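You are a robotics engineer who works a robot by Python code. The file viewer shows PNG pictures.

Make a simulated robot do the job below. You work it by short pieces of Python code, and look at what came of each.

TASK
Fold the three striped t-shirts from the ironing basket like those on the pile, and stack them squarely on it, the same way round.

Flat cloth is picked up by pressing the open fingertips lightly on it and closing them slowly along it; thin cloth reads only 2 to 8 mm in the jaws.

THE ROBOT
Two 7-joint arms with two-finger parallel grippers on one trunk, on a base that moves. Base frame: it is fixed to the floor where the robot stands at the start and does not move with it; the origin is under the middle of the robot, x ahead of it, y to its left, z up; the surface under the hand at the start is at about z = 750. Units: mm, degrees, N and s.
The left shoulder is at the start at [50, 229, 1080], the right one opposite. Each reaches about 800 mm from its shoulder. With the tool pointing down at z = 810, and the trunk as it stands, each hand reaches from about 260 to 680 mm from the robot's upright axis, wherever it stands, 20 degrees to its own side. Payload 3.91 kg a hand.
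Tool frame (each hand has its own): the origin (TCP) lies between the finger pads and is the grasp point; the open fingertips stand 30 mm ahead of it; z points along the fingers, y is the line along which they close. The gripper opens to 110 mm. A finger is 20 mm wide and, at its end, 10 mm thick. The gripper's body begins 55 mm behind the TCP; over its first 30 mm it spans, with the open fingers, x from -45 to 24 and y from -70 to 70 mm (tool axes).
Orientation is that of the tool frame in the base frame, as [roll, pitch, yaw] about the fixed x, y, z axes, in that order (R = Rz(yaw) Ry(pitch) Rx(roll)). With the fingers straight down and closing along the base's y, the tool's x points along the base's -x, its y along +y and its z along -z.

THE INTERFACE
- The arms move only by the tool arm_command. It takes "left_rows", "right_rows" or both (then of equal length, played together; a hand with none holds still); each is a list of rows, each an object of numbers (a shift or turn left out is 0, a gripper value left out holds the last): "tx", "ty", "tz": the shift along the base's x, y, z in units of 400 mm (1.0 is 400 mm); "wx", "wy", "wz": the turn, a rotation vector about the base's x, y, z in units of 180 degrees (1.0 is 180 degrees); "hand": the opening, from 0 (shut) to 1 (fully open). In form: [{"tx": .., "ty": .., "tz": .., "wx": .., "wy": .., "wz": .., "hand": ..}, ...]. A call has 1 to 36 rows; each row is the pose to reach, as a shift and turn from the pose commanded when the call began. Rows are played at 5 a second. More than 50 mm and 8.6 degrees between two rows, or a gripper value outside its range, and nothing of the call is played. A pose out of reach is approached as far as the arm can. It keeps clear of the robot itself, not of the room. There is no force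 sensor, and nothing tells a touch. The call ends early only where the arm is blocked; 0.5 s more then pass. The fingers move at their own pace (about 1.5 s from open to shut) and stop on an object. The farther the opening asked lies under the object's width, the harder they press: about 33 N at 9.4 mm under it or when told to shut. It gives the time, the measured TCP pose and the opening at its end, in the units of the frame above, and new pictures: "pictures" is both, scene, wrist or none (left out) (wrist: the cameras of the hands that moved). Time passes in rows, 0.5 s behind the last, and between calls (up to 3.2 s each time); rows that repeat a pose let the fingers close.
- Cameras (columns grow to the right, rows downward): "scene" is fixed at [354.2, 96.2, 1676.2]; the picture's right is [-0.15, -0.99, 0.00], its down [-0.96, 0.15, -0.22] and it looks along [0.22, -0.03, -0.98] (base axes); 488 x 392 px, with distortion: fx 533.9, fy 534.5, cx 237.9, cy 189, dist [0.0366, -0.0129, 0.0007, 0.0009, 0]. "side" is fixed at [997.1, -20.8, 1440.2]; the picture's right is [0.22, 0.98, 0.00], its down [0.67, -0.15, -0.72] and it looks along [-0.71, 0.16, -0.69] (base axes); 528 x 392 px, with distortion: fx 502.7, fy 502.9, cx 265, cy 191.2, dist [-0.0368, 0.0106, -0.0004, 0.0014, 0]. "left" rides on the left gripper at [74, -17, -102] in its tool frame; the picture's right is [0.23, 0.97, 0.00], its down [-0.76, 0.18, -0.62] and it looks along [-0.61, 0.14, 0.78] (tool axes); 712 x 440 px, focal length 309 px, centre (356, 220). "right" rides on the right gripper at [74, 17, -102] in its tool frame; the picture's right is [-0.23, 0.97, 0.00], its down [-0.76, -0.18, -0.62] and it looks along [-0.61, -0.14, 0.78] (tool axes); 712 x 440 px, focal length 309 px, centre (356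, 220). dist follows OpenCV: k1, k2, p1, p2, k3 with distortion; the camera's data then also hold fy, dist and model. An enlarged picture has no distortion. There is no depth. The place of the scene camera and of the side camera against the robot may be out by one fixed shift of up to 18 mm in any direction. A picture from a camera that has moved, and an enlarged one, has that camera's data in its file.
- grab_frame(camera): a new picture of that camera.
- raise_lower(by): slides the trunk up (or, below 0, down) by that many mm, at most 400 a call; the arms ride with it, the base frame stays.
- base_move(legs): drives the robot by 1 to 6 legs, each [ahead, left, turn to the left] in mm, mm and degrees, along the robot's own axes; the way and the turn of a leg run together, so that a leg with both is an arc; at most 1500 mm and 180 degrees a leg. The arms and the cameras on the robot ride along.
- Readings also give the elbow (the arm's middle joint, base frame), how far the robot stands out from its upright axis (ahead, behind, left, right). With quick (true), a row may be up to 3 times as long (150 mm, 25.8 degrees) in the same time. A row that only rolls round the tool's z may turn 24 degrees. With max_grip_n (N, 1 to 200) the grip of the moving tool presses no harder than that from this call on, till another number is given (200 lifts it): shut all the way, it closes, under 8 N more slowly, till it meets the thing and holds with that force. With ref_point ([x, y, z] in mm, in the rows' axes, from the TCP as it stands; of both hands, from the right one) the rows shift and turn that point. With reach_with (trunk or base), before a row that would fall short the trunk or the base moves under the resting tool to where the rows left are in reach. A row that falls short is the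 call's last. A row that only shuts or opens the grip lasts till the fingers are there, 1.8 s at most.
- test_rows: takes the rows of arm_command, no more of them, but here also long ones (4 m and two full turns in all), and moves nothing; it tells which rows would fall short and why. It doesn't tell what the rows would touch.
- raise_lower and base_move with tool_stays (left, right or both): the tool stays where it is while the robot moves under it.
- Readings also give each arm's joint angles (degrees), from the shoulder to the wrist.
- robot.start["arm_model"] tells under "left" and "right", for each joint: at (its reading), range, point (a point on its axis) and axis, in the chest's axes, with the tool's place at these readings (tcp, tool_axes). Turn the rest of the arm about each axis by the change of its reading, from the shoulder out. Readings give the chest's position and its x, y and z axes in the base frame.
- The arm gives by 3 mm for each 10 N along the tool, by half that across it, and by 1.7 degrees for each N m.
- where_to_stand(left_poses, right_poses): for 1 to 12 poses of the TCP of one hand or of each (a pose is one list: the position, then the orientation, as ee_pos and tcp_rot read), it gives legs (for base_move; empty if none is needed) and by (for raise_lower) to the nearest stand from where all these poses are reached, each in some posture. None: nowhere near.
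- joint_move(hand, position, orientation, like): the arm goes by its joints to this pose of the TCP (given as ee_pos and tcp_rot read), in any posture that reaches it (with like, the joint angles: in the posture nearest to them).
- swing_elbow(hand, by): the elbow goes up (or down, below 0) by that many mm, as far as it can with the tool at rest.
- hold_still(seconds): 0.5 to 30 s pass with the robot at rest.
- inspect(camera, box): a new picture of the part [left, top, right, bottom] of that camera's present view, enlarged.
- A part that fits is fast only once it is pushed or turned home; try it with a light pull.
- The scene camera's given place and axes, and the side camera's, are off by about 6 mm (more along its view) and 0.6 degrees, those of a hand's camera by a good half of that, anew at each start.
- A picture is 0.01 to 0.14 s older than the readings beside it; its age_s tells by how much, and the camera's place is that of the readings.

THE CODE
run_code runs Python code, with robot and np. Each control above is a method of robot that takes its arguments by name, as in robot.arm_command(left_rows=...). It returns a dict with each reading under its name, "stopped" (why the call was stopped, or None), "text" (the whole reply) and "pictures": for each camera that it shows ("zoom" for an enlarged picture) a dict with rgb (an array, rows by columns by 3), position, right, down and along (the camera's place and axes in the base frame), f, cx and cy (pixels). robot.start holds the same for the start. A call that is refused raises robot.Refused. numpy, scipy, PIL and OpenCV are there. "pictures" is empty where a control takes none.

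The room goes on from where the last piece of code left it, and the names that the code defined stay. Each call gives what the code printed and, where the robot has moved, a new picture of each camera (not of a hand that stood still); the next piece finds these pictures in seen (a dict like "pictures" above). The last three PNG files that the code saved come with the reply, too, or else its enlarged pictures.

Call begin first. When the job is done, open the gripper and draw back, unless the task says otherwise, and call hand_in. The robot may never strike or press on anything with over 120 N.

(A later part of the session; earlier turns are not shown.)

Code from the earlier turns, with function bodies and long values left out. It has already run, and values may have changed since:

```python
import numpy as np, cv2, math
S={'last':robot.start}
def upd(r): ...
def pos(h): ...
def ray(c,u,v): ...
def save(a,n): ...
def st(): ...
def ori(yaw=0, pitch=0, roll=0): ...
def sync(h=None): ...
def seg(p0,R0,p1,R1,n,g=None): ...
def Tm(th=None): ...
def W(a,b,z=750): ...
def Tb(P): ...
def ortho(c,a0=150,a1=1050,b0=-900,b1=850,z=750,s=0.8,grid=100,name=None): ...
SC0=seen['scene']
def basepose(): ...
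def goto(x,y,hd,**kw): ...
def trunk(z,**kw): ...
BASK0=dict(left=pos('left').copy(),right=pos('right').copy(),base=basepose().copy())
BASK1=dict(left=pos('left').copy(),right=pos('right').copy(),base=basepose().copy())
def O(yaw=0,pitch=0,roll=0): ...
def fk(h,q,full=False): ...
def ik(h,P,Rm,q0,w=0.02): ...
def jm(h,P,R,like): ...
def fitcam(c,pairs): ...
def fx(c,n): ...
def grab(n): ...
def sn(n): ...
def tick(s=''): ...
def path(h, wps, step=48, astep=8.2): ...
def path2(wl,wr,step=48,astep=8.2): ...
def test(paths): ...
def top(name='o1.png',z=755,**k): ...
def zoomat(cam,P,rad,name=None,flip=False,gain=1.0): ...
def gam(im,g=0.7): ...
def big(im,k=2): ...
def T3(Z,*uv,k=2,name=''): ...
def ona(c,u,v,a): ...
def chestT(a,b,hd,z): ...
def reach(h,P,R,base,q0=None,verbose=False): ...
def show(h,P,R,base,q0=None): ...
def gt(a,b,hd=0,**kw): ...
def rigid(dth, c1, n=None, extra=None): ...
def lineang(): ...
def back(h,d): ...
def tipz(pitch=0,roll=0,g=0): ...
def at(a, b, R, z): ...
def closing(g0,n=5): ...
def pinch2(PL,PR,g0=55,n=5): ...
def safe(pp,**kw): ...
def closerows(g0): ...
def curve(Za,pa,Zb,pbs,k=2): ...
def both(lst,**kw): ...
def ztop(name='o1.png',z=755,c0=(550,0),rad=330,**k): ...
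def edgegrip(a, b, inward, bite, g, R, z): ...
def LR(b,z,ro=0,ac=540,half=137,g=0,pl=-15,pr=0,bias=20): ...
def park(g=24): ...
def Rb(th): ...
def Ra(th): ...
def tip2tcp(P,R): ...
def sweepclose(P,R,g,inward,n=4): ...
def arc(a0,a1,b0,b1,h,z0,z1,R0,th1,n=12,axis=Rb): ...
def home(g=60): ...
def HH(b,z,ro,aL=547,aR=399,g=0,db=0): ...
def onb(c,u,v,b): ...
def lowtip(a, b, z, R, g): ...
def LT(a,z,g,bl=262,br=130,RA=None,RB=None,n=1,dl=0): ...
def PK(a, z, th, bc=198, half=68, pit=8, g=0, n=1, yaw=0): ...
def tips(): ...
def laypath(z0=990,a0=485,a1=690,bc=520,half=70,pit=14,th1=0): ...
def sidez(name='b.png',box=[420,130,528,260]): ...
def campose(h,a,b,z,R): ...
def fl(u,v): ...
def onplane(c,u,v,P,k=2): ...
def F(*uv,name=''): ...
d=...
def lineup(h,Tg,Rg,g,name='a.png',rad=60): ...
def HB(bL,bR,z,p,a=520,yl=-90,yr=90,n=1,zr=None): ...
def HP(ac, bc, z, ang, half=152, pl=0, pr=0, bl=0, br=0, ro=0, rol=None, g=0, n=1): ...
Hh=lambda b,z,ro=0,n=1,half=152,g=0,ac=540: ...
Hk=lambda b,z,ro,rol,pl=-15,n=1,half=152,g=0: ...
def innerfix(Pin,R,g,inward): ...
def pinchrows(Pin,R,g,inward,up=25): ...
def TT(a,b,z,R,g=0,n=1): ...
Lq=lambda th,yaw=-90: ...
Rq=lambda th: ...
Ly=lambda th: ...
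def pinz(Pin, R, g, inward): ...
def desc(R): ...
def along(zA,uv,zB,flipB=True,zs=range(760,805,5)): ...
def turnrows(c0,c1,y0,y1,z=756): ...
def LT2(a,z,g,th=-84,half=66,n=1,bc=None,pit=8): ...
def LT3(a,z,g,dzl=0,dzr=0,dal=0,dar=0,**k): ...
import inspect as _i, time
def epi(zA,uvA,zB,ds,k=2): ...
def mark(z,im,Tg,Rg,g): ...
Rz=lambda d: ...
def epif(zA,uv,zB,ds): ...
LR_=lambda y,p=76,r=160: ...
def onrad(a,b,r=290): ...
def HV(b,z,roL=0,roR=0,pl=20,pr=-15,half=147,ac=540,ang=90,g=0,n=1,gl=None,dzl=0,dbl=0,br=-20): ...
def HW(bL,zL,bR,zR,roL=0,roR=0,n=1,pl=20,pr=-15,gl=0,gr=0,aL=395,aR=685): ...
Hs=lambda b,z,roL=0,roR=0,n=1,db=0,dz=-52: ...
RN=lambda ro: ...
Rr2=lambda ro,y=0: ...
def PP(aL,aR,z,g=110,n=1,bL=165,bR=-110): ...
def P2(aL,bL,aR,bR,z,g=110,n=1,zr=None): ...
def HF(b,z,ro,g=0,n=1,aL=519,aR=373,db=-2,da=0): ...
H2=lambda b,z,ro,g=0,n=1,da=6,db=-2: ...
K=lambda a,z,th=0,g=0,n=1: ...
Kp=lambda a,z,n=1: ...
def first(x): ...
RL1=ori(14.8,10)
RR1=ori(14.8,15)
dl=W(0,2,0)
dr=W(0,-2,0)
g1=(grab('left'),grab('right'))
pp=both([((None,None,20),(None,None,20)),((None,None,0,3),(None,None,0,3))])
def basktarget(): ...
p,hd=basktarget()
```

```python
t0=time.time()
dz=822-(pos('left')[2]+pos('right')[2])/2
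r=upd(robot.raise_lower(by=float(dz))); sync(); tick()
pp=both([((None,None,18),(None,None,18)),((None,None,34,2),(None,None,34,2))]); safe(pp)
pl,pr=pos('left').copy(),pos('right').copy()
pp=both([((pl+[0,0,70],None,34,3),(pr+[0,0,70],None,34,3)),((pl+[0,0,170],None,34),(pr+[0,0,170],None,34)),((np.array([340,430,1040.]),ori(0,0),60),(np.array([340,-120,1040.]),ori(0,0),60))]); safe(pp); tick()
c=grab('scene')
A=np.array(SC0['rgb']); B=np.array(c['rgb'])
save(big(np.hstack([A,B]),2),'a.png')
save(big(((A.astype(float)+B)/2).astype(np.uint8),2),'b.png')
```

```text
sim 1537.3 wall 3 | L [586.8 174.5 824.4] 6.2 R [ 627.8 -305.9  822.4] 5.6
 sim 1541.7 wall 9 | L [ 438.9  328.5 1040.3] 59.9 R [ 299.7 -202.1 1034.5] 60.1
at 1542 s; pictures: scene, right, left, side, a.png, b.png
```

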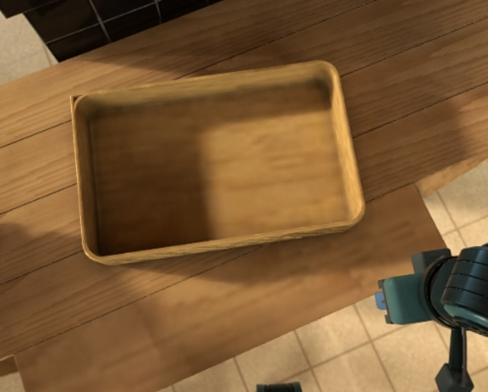

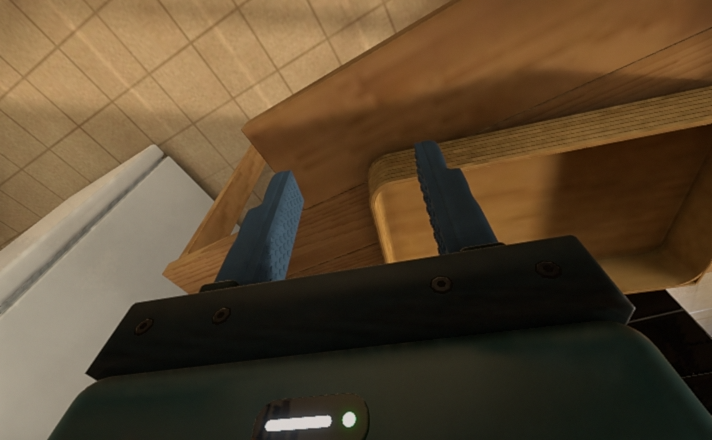

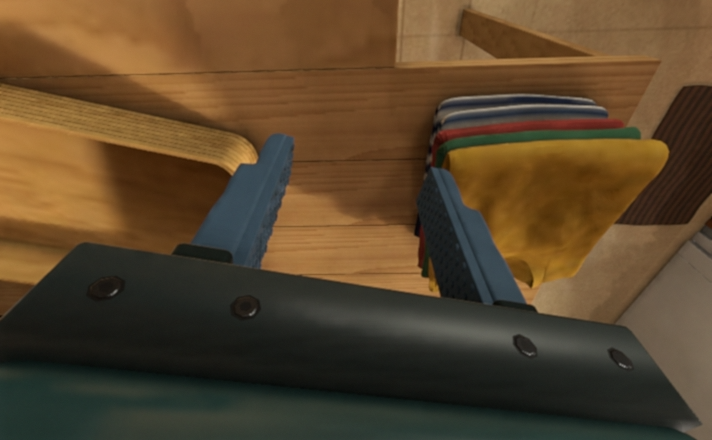

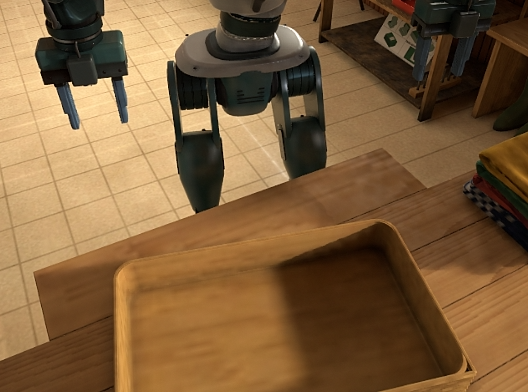

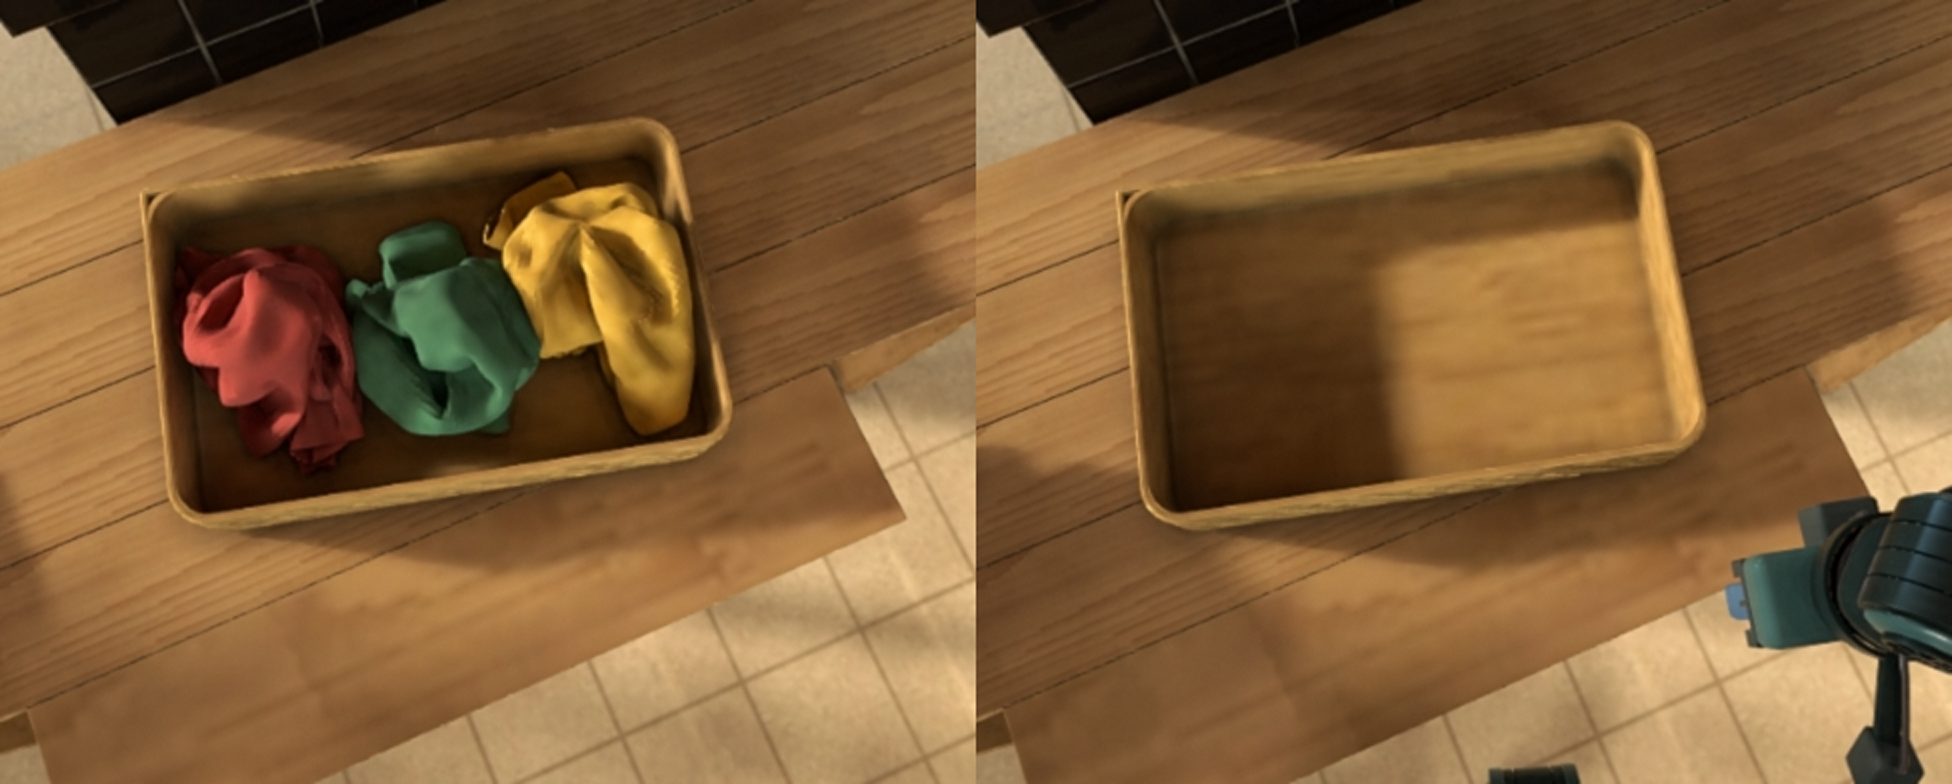

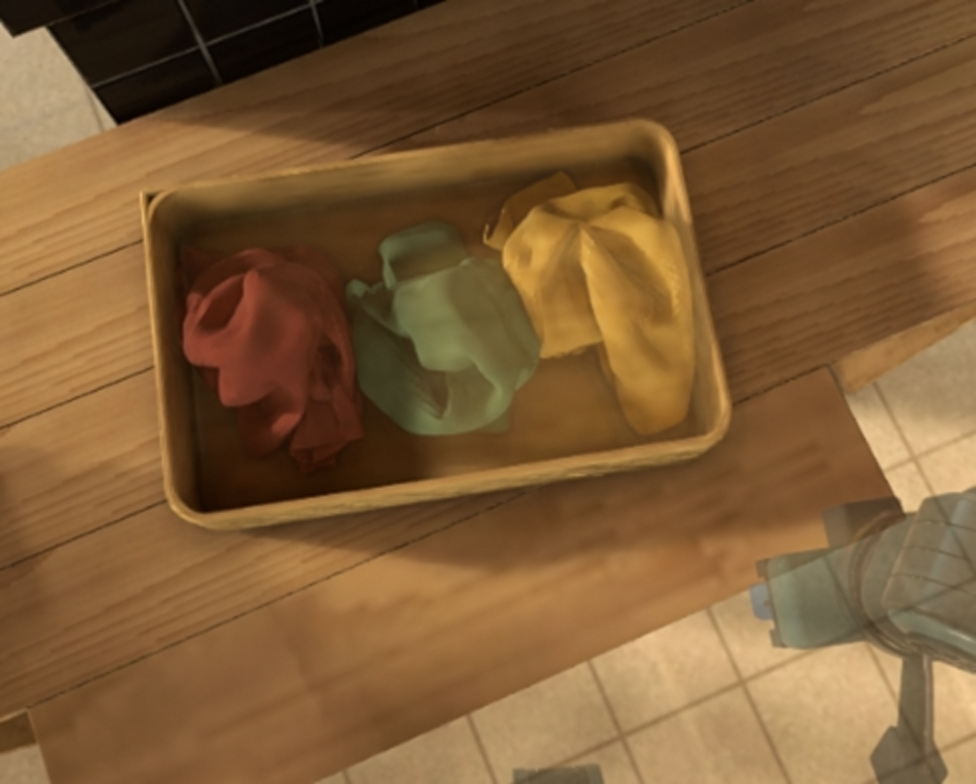

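```python
t0=time.time()
gt(-60,150,0)
Rv=O(0,45); Pv=campose('left',200,520,930,Rv)
print(Tb(Pv))
pp=both([((Pv,Rv,110),(W(260,-120,1030),O(0,0),110))])
safe(pp)
r=upd(robot.hold_still(seconds=2)); sync()
z=zoomat('left',W(520,520,810),110); save(big(gam(z['rgb'][::-1,::-1]),2),'a.png')
z2=sidez(box=[420,90,528,260]); tick()
```

```text
base [-95.  130.7  15.4] table [-57.9 150.8]
[324.5 537.  910.2]
 sim 1547.6 wall 14 | L [325.3 537.  910.1] 110.0 R [ 261.3 -119.1 1027.6] 109.8
at 1548 s; pictures: scene, right, left, side, a.png, b.png
```

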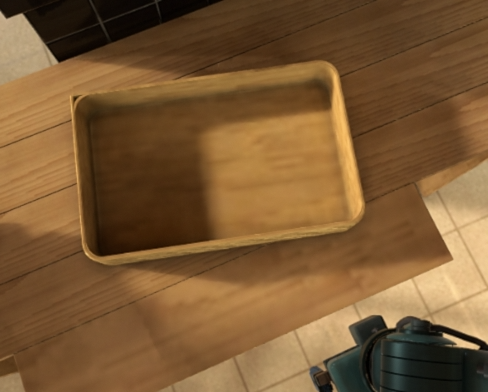

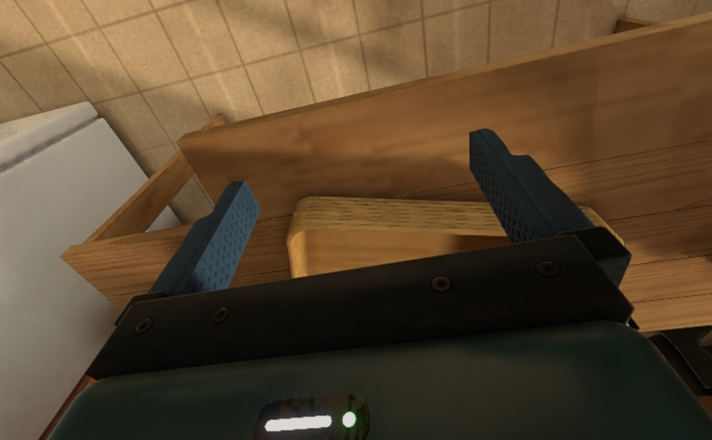

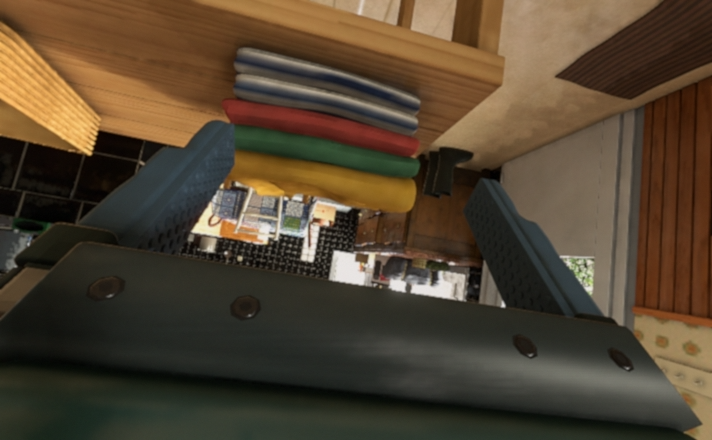

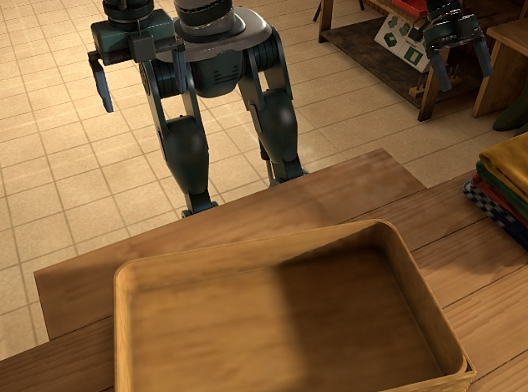

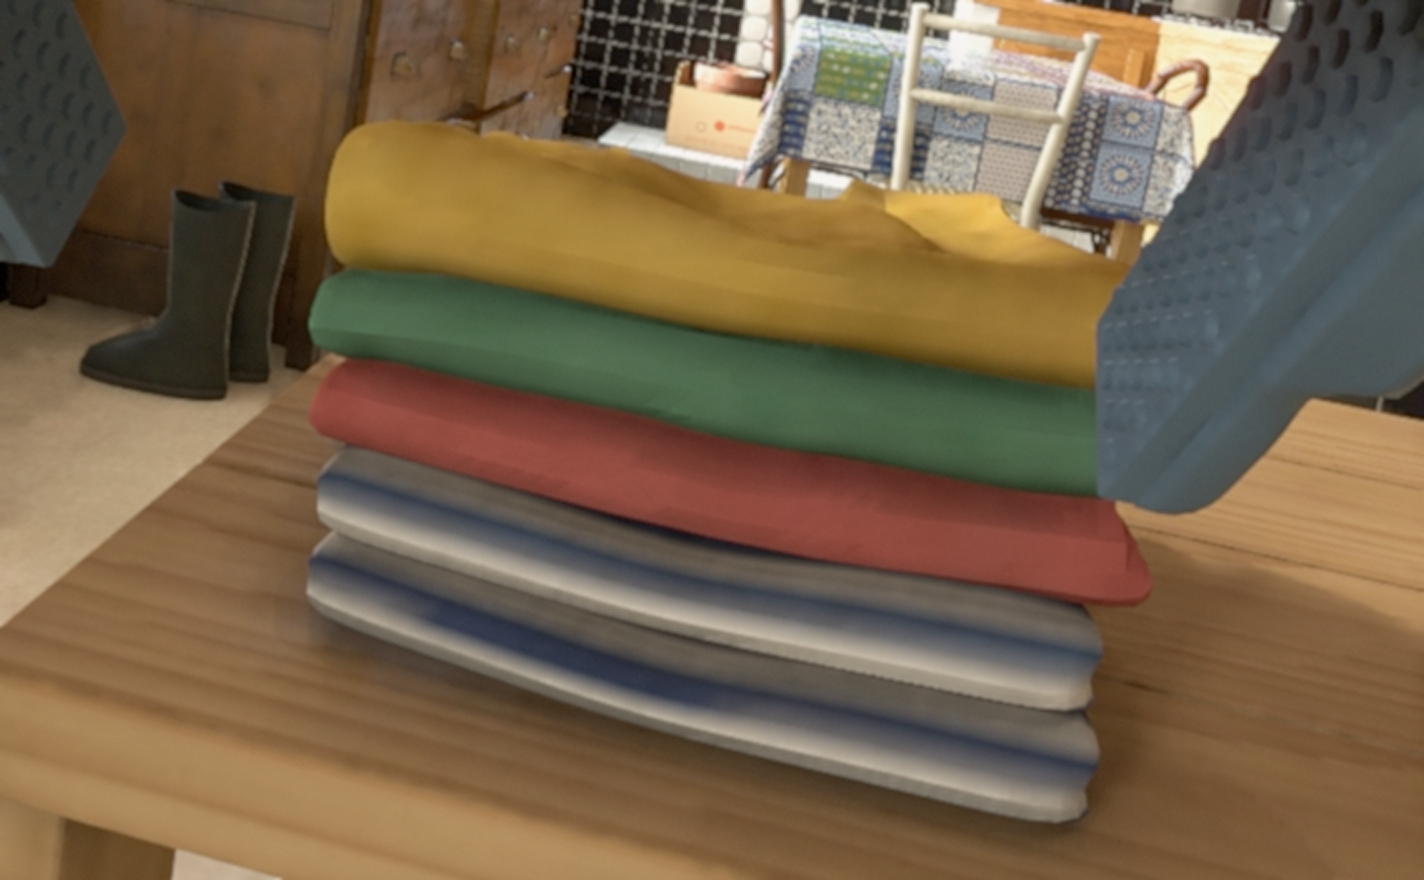

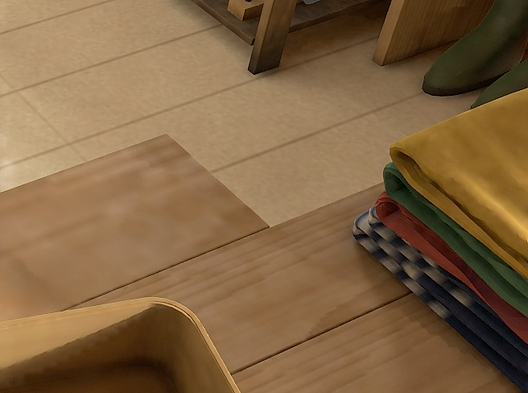

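```python
t0=time.time()
Rv=O(0,55); Pv=campose('left',140,450,1200,Rv)
pp=both([((Pv,Rv,110),(W(260,-120,1030),O(0,0),110))]); safe(pp)
d=ray(z,*(np.array(z['rgb'].shape[1::-1])-np.array([1180/2,85/2])))
print(d)
c=grab('left'); save(big(gam(c['rgb'][::-1,::-1],0.9),2),'a.png')
```

```text
Traceback (most recent call last):
  File "code338", line 3, in <module>
    pp=both([((Pv,Rv,110),(W(260,-120,1030),O(0,0),110))]); safe(pp)
                                                            ~~~~^^^^
  File "code52", line 6, in safe
    if 'short' in tx: raise RuntimeError('NOT PLAYED: '+tx)
                      ^^^^^^^^^^^^^^^^^^^^^^^^^^^^^^^^^^^^^
RuntimeError: NOT PLAYED: left hand would fall short: row 3, 4, 5, 6, 7 (row 3: joint 4 at its end (1 is at the shoulder); short by 30.0 mm and 1.0 degrees; the last pose is in reach with the trunk moved by -100.0 mm; with reach_with the robot looks for a place from which the rows are in reach)
at 1548 s; pictures: scene, side
```

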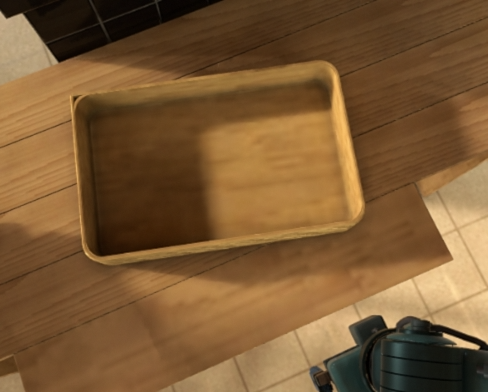

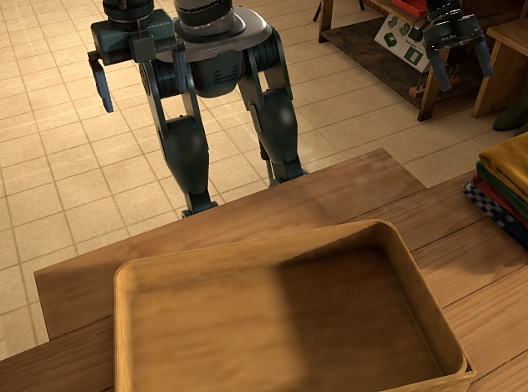

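```python
t0=time.time()
Rv=O(0,60); Pv=campose('left',300,520,1230,Rv); print(Tb(Pv))
pp=both([((Pv,Rv,110),(W(260,-120,1030),O(0,0),110))]); safe(pp)
c=grab('left'); save(big(gam(c['rgb'][::-1,::-1],1.0),2),'a.png')
```

```text
[ 425.3  537.  1243.1]
at 1550 s; pictures: scene, left, side, a.png
```

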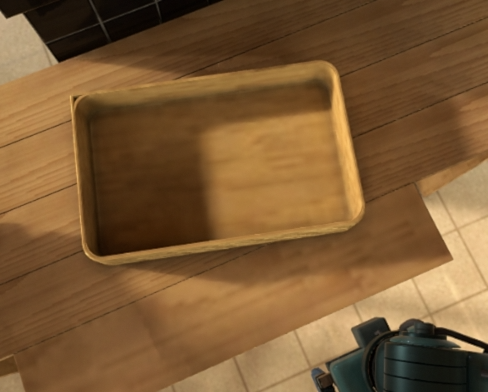

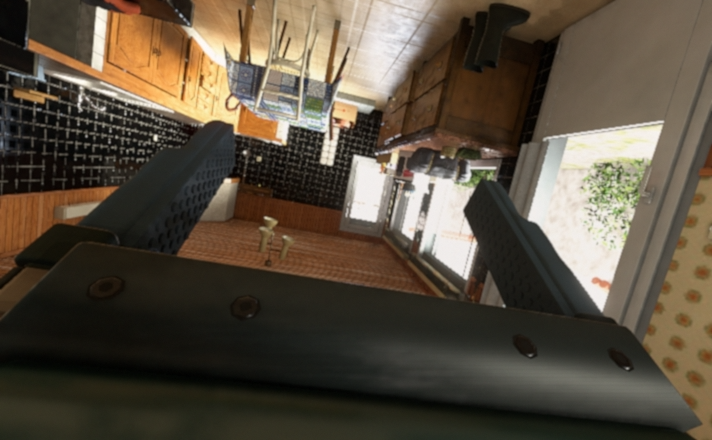

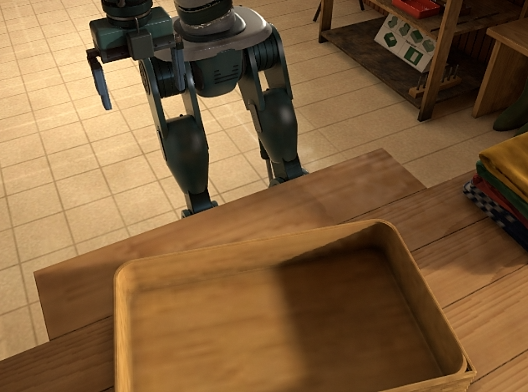

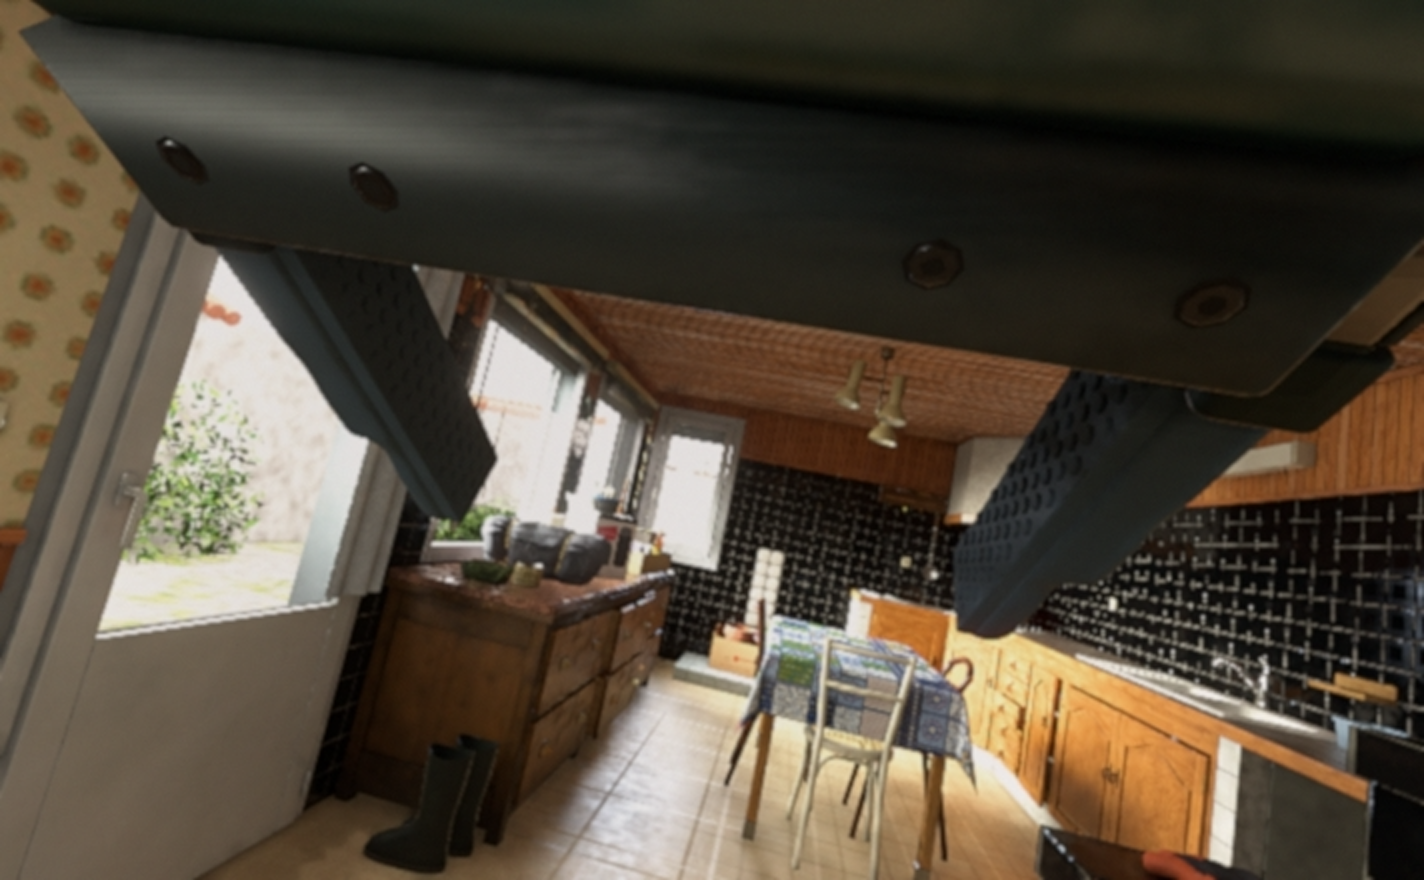

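```python
t0=time.time()
pp=both([((W(330,500,1100),O(0,15),110),(W(260,-120,1030),O(0,0),110)),((W(270,420,1040),O(0,0),110),(W(260,-120,1040),O(0,0),110))]); safe(pp)
r=upd(robot.hold_still(seconds=2)); sync()
z3=sidez(box=[420,90,528,260]); tick()
print(np.abs(z3['rgb'][100:,330:].astype(float)-z2['rgb'][100:,330:]).mean())
```

```text
sim 1554.1 wall 7 | L [ 273.4  420.7 1041.8] 110.0 R [ 258.3 -120.8 1042.7] 109.8
1.476540145482125
at 1554 s; pictures: scene, right, left, side, b.png
```

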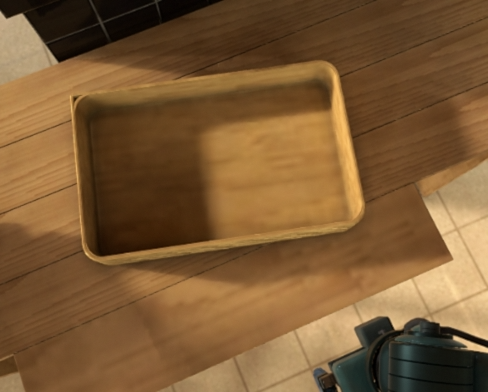

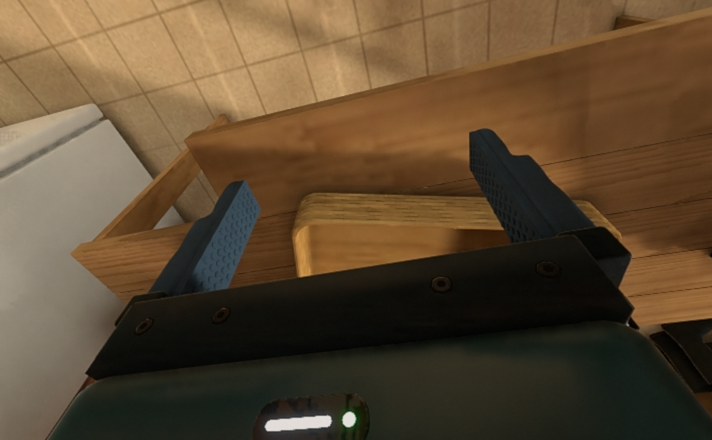

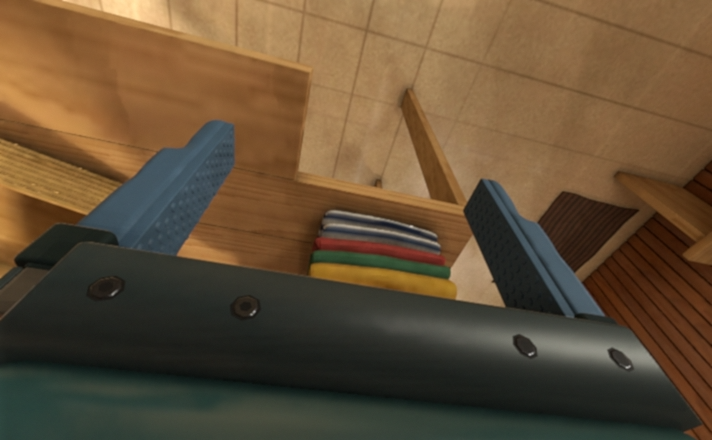

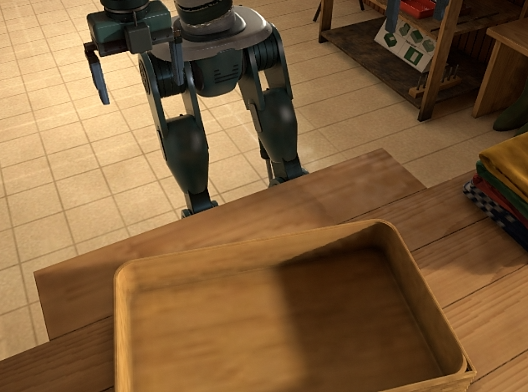

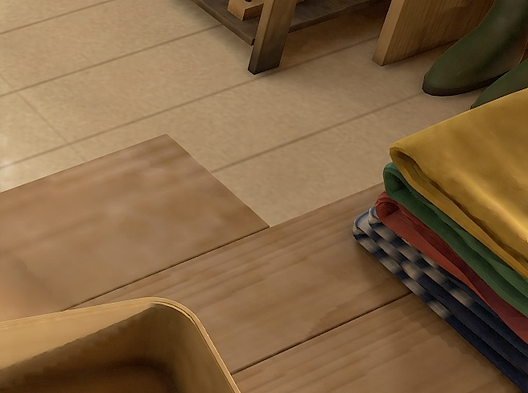

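Request:
hand_in()

```text
Handed in.
```

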